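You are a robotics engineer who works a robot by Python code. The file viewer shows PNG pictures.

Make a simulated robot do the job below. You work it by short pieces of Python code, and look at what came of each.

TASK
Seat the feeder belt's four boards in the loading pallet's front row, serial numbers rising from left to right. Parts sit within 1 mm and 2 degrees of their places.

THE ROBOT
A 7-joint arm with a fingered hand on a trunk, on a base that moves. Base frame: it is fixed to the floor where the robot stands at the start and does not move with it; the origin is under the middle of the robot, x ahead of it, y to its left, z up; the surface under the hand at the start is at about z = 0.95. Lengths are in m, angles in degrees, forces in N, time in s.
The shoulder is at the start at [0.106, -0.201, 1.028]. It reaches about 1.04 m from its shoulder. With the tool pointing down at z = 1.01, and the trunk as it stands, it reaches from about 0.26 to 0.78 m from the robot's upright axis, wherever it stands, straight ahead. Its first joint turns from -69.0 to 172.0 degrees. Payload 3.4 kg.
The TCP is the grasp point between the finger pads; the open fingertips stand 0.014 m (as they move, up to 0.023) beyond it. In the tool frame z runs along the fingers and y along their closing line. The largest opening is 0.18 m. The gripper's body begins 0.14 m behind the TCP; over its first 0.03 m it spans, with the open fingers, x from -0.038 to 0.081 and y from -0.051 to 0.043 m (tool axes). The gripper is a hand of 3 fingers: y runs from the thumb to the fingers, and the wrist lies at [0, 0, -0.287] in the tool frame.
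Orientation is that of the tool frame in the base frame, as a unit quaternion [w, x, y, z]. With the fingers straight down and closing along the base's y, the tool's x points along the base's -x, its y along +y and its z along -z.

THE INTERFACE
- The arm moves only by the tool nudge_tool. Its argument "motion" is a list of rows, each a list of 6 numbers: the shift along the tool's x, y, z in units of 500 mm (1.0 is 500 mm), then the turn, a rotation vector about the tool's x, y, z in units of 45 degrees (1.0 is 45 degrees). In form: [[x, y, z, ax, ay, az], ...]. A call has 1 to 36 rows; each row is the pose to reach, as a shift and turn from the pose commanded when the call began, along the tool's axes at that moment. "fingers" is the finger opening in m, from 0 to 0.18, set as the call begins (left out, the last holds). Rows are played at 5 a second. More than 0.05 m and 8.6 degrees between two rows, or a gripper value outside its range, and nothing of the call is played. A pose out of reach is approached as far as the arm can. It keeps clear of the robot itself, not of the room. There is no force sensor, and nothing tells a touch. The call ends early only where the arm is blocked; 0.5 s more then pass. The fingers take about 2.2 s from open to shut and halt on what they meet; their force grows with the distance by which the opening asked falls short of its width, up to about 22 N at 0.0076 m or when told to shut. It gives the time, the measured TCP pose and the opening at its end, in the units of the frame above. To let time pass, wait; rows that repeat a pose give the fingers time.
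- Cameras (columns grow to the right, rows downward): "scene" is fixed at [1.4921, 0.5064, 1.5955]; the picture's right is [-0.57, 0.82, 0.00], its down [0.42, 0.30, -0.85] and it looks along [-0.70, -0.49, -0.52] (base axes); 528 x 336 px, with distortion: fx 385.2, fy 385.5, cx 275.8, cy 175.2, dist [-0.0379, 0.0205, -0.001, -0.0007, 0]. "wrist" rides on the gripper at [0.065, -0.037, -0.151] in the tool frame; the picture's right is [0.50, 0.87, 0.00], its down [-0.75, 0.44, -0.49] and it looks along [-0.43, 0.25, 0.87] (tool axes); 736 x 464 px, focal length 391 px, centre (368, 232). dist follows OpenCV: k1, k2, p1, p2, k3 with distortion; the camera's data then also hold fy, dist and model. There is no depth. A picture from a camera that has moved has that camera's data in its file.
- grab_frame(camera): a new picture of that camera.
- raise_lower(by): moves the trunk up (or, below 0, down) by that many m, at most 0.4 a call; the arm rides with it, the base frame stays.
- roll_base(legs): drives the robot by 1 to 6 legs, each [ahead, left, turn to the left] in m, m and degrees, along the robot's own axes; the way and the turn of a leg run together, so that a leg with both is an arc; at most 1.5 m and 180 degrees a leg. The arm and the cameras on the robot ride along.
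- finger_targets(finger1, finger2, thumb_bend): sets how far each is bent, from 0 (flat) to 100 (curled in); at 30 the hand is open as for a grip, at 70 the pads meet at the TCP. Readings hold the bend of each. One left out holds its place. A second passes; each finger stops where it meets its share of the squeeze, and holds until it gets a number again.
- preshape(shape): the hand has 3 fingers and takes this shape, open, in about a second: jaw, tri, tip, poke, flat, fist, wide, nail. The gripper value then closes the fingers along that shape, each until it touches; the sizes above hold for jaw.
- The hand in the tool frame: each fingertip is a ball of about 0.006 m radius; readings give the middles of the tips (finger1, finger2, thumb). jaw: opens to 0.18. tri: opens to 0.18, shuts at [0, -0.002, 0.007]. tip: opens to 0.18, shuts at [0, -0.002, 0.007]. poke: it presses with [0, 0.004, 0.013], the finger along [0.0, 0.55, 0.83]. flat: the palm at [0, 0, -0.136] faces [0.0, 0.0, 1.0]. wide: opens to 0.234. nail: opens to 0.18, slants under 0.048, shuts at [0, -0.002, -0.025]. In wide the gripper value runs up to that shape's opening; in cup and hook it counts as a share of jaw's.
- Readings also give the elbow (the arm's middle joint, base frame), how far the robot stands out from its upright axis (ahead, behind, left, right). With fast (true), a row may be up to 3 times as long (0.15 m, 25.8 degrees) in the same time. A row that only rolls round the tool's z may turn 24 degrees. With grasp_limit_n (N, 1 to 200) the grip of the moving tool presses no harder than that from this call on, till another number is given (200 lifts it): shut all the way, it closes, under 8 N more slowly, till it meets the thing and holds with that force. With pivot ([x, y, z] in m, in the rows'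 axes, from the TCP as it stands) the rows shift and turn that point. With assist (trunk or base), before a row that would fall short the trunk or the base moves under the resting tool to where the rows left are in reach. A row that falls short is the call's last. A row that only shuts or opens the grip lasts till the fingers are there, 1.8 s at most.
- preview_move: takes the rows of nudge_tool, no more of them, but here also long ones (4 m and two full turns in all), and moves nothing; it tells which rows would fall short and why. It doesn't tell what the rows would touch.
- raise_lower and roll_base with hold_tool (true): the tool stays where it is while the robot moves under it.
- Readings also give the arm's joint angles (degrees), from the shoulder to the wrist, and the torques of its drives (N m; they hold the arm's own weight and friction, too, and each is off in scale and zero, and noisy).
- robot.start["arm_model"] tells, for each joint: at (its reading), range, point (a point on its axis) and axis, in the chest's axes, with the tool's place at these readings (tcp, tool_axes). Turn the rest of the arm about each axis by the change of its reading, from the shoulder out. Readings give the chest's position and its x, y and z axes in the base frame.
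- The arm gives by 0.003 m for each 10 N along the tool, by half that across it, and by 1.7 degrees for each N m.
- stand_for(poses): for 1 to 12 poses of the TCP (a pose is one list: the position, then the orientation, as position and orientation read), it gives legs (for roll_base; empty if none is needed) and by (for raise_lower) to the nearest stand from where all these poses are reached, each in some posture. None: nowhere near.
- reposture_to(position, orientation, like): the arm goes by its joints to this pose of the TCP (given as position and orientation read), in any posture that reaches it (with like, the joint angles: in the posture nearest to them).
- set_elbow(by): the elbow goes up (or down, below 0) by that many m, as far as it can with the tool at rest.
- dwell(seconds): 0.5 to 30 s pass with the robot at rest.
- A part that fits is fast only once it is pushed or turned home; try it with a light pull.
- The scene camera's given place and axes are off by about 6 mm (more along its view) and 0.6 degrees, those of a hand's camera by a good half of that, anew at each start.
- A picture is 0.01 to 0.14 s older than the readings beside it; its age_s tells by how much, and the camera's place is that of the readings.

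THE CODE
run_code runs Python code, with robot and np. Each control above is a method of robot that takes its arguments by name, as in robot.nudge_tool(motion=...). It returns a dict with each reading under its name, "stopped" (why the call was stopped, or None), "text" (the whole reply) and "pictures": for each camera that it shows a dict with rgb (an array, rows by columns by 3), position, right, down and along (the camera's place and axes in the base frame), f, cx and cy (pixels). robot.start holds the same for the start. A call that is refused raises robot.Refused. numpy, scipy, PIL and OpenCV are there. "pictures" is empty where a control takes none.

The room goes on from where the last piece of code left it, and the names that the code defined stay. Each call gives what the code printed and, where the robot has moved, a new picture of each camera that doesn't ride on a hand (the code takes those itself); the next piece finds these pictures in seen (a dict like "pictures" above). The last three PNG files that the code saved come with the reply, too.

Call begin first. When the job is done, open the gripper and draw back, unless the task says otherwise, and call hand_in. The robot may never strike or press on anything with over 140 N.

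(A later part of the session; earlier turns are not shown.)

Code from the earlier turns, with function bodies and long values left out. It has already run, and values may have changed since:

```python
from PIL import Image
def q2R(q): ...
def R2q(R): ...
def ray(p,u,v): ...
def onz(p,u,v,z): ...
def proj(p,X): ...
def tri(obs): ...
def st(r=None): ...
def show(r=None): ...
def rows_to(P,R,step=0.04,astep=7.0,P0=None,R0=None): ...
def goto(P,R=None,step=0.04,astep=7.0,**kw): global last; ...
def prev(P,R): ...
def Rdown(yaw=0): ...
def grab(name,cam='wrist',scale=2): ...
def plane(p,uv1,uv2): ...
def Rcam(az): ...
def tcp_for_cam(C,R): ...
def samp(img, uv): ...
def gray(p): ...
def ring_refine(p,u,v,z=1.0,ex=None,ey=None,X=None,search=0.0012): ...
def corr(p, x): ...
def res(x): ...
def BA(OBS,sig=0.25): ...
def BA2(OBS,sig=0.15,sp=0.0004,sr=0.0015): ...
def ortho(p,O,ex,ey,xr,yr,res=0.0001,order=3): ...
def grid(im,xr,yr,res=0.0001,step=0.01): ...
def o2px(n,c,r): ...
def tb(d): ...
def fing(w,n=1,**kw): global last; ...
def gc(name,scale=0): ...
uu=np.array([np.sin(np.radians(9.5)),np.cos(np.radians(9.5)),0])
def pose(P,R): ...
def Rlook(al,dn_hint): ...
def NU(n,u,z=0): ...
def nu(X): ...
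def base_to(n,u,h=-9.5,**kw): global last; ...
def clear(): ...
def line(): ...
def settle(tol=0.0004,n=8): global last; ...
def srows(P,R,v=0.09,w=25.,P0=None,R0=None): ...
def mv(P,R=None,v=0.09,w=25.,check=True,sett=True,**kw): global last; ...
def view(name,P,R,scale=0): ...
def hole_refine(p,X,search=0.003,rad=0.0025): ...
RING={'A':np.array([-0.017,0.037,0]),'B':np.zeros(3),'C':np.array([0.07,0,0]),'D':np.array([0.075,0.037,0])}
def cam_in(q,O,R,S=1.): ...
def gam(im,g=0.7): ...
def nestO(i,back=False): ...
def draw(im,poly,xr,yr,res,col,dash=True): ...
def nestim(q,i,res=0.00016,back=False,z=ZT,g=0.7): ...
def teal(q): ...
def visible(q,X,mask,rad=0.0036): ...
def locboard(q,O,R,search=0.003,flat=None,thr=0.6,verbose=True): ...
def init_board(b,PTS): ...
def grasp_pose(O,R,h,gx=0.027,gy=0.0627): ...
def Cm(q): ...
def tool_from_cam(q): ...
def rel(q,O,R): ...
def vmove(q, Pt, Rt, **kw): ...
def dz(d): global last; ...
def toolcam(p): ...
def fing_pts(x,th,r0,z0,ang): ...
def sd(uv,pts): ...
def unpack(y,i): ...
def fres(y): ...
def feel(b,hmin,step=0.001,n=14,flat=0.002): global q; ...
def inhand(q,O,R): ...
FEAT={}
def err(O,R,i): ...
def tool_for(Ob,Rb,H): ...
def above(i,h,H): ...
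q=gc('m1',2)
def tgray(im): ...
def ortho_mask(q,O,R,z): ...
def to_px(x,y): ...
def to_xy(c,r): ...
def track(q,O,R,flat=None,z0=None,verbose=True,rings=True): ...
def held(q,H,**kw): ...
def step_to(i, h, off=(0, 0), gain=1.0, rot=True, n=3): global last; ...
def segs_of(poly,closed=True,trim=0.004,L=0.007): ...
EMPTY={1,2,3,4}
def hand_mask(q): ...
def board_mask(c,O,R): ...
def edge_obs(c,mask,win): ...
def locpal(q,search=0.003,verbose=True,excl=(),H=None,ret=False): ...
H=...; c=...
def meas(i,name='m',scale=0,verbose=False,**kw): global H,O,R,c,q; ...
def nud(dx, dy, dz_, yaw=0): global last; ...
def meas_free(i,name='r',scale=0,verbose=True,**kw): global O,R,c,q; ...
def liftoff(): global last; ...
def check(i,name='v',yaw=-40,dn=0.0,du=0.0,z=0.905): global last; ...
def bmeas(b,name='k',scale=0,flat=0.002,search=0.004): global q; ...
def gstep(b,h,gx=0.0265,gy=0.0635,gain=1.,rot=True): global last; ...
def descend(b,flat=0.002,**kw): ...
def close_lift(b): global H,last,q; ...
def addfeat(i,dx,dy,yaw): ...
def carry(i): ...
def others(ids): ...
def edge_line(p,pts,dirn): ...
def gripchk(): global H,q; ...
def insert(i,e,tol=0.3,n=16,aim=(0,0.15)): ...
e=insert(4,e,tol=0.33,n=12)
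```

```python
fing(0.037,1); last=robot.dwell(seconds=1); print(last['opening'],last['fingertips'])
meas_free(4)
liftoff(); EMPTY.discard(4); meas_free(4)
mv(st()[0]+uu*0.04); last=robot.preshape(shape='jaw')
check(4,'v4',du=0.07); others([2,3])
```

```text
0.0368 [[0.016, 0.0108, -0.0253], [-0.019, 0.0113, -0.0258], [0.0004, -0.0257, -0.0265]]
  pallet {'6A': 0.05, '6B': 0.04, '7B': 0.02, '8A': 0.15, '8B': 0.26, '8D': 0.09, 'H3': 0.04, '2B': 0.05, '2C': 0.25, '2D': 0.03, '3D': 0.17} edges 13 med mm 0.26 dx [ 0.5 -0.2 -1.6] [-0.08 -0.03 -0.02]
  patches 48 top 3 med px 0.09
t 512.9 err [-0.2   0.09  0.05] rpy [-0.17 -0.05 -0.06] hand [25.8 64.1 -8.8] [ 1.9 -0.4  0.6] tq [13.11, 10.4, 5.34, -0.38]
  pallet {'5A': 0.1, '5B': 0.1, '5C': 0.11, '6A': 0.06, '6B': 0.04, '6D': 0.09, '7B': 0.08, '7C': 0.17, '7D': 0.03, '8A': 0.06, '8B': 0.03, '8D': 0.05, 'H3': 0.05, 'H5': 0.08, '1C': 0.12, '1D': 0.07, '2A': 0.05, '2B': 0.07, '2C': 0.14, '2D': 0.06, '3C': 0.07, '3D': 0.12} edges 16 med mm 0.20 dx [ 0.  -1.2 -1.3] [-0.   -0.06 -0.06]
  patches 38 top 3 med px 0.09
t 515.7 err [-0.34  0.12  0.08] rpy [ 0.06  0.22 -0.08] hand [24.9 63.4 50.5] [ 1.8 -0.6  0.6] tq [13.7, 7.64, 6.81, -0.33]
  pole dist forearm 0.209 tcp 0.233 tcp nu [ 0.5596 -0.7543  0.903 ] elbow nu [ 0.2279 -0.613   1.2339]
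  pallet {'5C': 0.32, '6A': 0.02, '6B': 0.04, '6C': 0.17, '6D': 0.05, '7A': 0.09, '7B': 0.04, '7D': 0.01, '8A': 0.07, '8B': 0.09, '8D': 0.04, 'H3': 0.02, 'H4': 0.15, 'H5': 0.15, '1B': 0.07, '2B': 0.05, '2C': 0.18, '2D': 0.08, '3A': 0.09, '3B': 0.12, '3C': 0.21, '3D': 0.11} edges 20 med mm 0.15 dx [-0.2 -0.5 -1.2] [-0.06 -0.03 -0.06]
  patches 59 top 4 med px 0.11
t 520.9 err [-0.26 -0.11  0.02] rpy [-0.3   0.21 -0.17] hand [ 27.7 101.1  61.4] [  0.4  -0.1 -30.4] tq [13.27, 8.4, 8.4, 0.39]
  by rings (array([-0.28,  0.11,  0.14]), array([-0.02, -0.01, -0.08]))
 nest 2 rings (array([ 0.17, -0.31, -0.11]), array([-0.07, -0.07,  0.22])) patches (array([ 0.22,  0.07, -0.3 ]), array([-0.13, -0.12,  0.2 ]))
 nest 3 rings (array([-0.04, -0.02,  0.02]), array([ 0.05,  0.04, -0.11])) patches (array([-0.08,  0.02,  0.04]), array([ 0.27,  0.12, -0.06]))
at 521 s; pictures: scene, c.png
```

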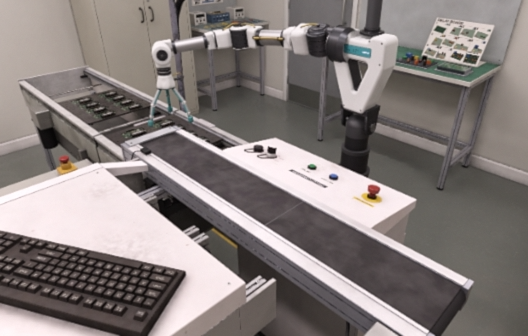

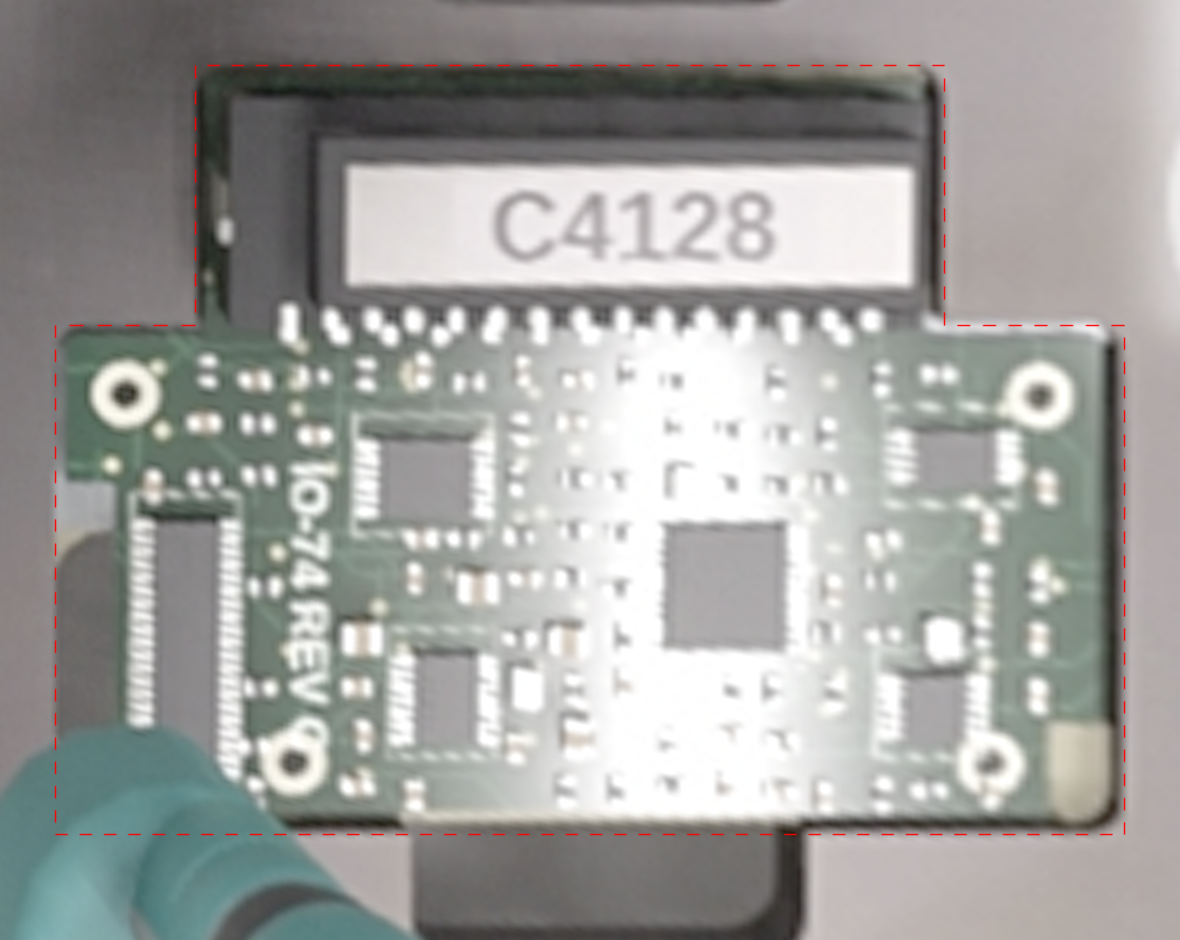

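```python
for k in [k for k in FEAT if k[0] in '1234']: FEAT.pop(k)
mv(NU(0.585,-0.665,0.955),Rdown(-40)); last=robot.preshape(shape='wide'); settle()
def final(name):
    global q,c
    q=gc(name,2); c=locpal(q)
    for j in (1,2,3,4):
        try:
            O_,R_=locboard(c,nestO(j),np.eye(3),flat=0.01,verbose=False,search=0.002); print(' nest',j,*err(O_,R_,j))
        except Exception as ex_: print(j,ex_)
final('fin1'); cA=c
mv(NU(0.66,-0.665,0.965),Rdown(50),w=22); mv(NU(0.66,-0.665,0.965),Rdown(140),w=22); final('fin2'); cB=c
for j in (1,2,3,4):
    out=[]
    for k,X in RING.items():
        W=nestO(j)+X; ob=[(cc,*ring_refine(cc,0,0,X=W,search=0.0012)) for cc in (cA,cB)]
        if min(o_[2] for o_ in ob)>0.6: out.append((k,np.round((tri([(o_[0],*o_[1]) for o_ in ob])[0]-W)*1e3,2).tolist()))
    print('triangulated',j,out)
```

```text
pallet {'5A': 0.11, '5B': 0.11, '5C': 0.17, '5D': 0.09, '6A': 0.13, '6C': 0.16, '6D': 0.11, '7A': 0.04, '7B': 0.05, '7C': 0.17, '7D': 0.07, '8A': 0.06, '8B': 0.03, '8C': 0.0, '8D': 0.03, 'H3': 0.04, 'H4': 0.11, 'H5': 0.35} edges 16 med mm 0.08 dx [-0.4  1.1 -1.5] [ 0.02 -0.07  0.  ]
 nest 1 [ 0.42 -0.29  0.37] [-0.18  0.06  0.26]
 nest 2 [ 0.13 -0.37  0.33] [ 0.24 -0.07  0.23]
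 nest 3 [-0.02  0.02  0.49] [ 0.07  0.31 -0.23]
4 rings: ['A']
  pallet {'5A': 0.04, '5B': 0.03, '6A': 0.05, '6B': 0.08, '7A': 0.05, '7B': 0.04, '8A': 0.04, '8B': 0.03, 'H3': 0.06} edges 14 med mm 0.16 dx [0.6 0.2 0. ] [-0.14  0.01  0.  ]
 nest 1 [ 0.14 -0.05 -0.29] [-0.14  0.22  0.27]
 nest 2 [ 0.39 -0.4   0.54] [ 0.09 -0.02  0.21]
 nest 3 [-0.05 -0.14  0.11] [ 0.21  0.18 -0.15]
 nest 4 [-0.13 -0.02  0.11] [ 0.03  0.13 -0.14]
triangulated 1 [('A', [0.36, -0.37, 0.14]), ('C', [0.61, -0.03, 0.24]), ('D', [0.4, -0.07, 0.17])]
triangulated 2 [('A', [0.07, -0.54, 0.15]), ('B', [0.22, -0.49, 0.09]), ('C', [0.3, -0.21, 0.04]), ('D', [0.19, -0.18, 0.17])]
triangulated 3 [('A', [-0.03, 0.04, 0.25]), ('B', [-0.17, -0.05, 0.07]), ('D', [0.01, -0.2, 0.12])]
triangulated 4 [('A', [-0.23, 0.12, 0.1])]
at 536 s; pictures: scene, fin1.png, fin2.png
```

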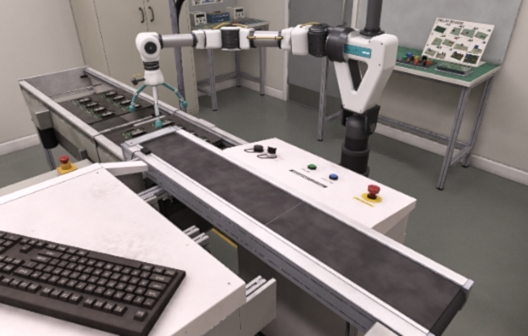

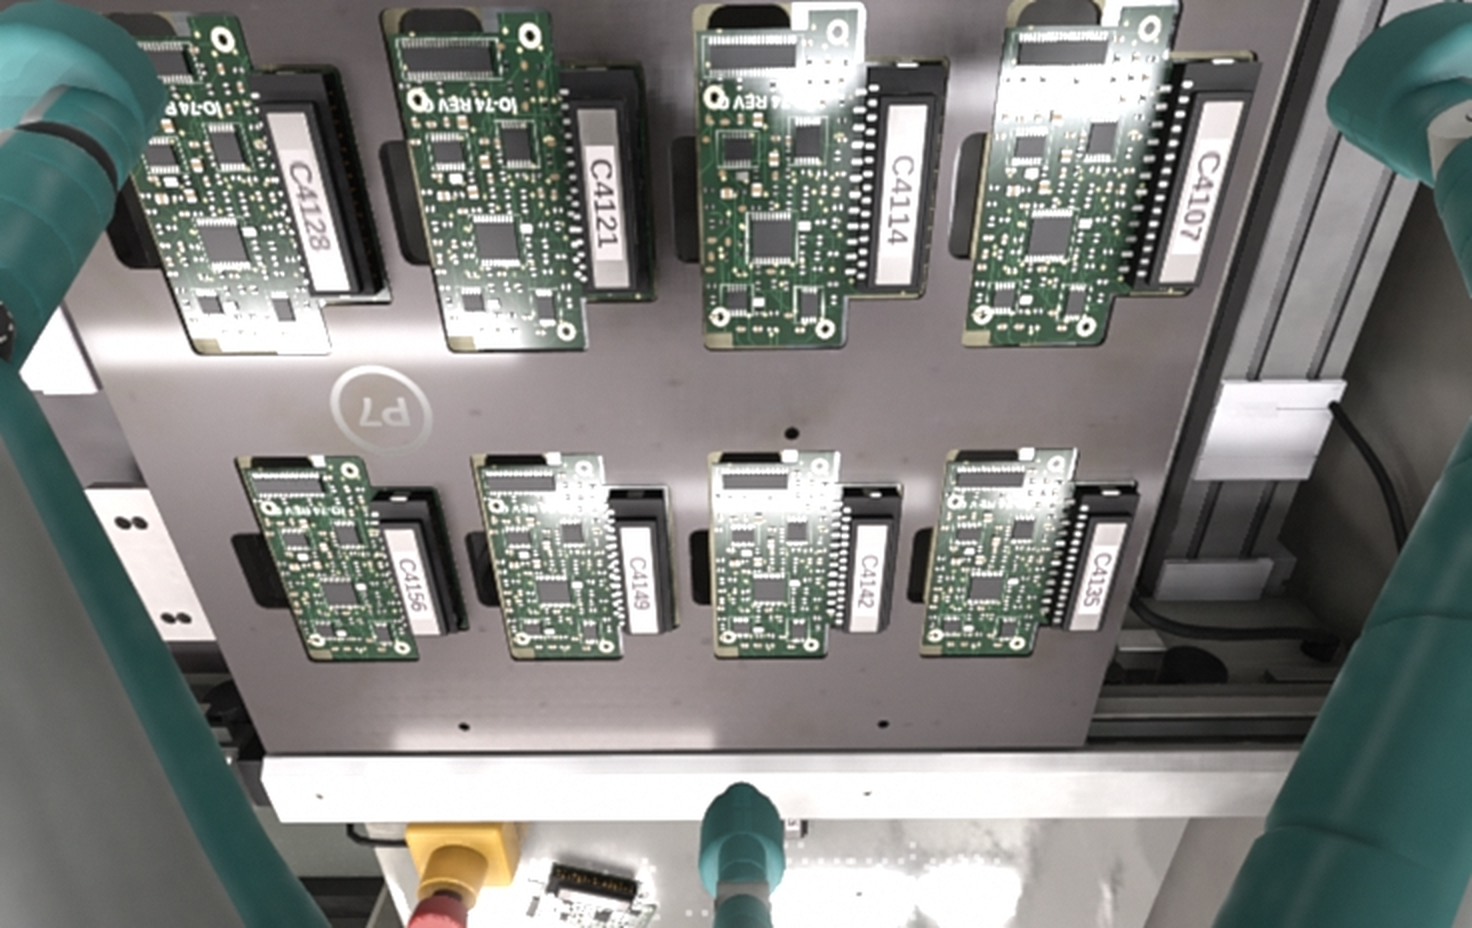

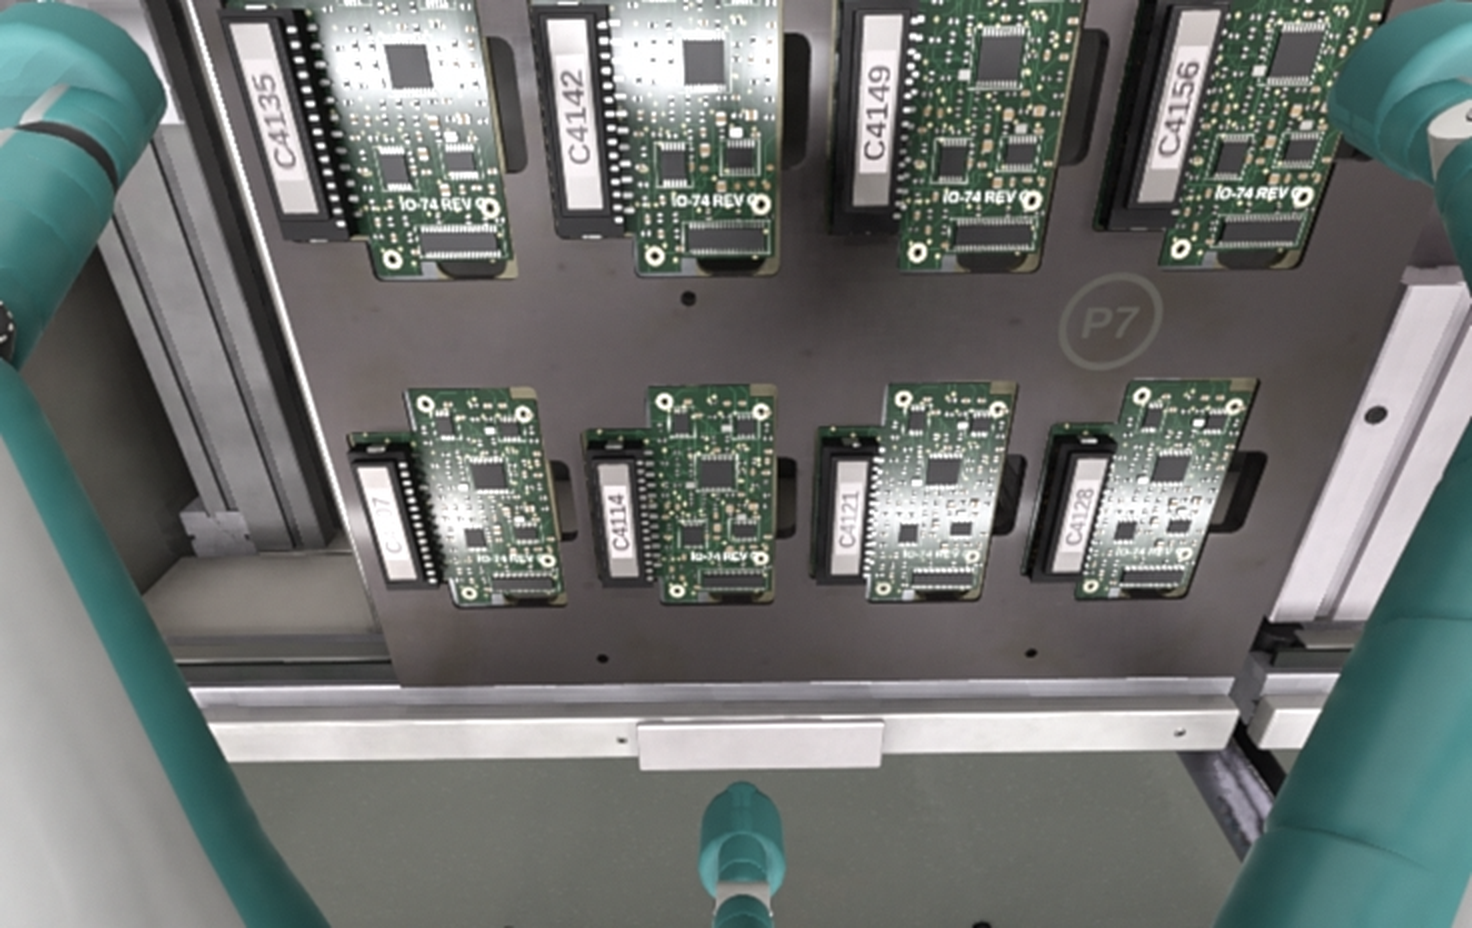

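```python
last=robot.preshape(shape='jaw')
mv(NU(0.63,-0.62,1.05),Rdown(50),w=22); mv(NU(0.54,-0.66,1.05),Rdown(-40),w=22)
last=robot.dwell(seconds=8); final('fin3')
mv(NU(0.58,-0.5,1.17),Rdown(-20)); mv(NU(0.62,-0.25,1.2),Rdown(-10)); show()
```

```text
pallet {'5A': 0.07, '5B': 0.06, '5C': 0.21, '5D': 0.08, '6A': 0.07, '6B': 0.08, '6C': 0.16, '6D': 0.12, '7A': 0.04, '7B': 0.02, '7C': 0.22, '7D': 0.17, '8A': 0.02, '8B': 0.06, '8C': 0.12, '8D': 0.08, 'H3': 0.08, 'H4': 0.1, 'H5': 0.12} edges 16 med mm 0.09 dx [ 0.2  0.1 -0.3] [-0.16 -0.04 -0.  ]
 nest 1 [ 0.36 -0.18  0.05] [-0.09  0.1   0.27]
 nest 2 [ 0.29 -0.35 -0.73] [-0.02 -0.31  0.23]
 nest 3 [ 0.03 -0.18 -0.35] [ 0.16 -0.22 -0.05]
4 rings: ['A']
t 561.8 pos [0.571, -0.3497, 1.1996] q [0.001, 0.087, 0.996, -0.003] open 0.1797 stop None 
  J [117.5, 46.0, -93.6, 88.0, -72.7, 105.6, 132.9] elbow [0.3026, -0.5573, 1.3883] base [0.0995, -0.055, -10.7] trunk [-0.366, 0.176]
at 562 s; pictures: scene, fin3.png
```

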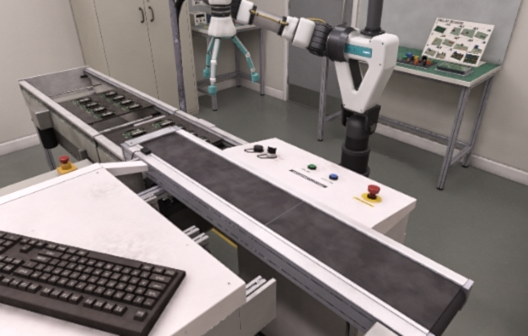

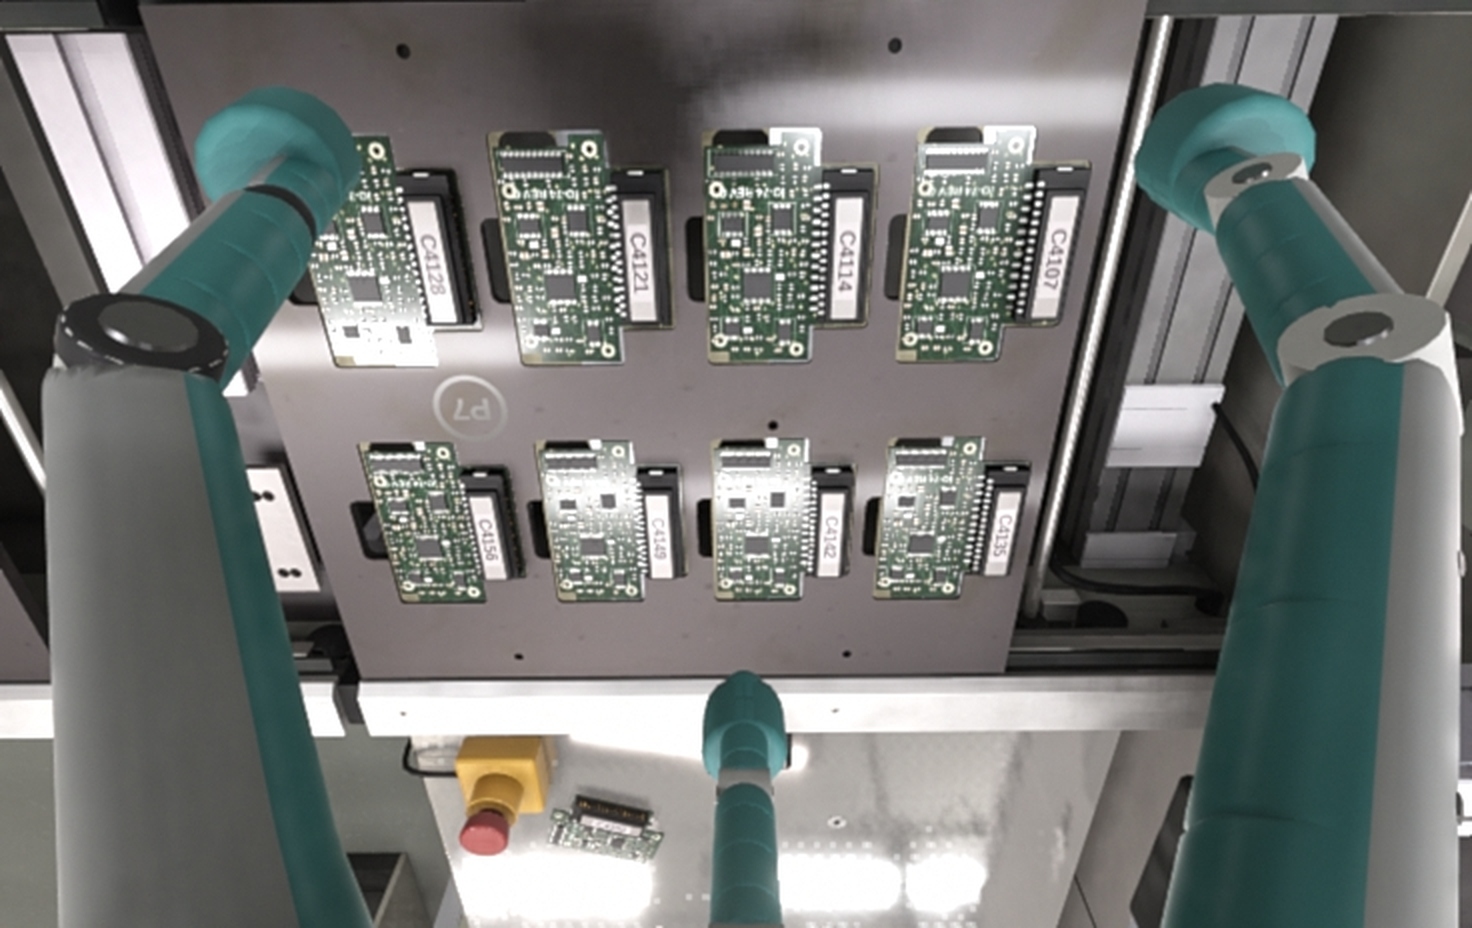

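Request:
hand_in()

```text
Handed in.
```

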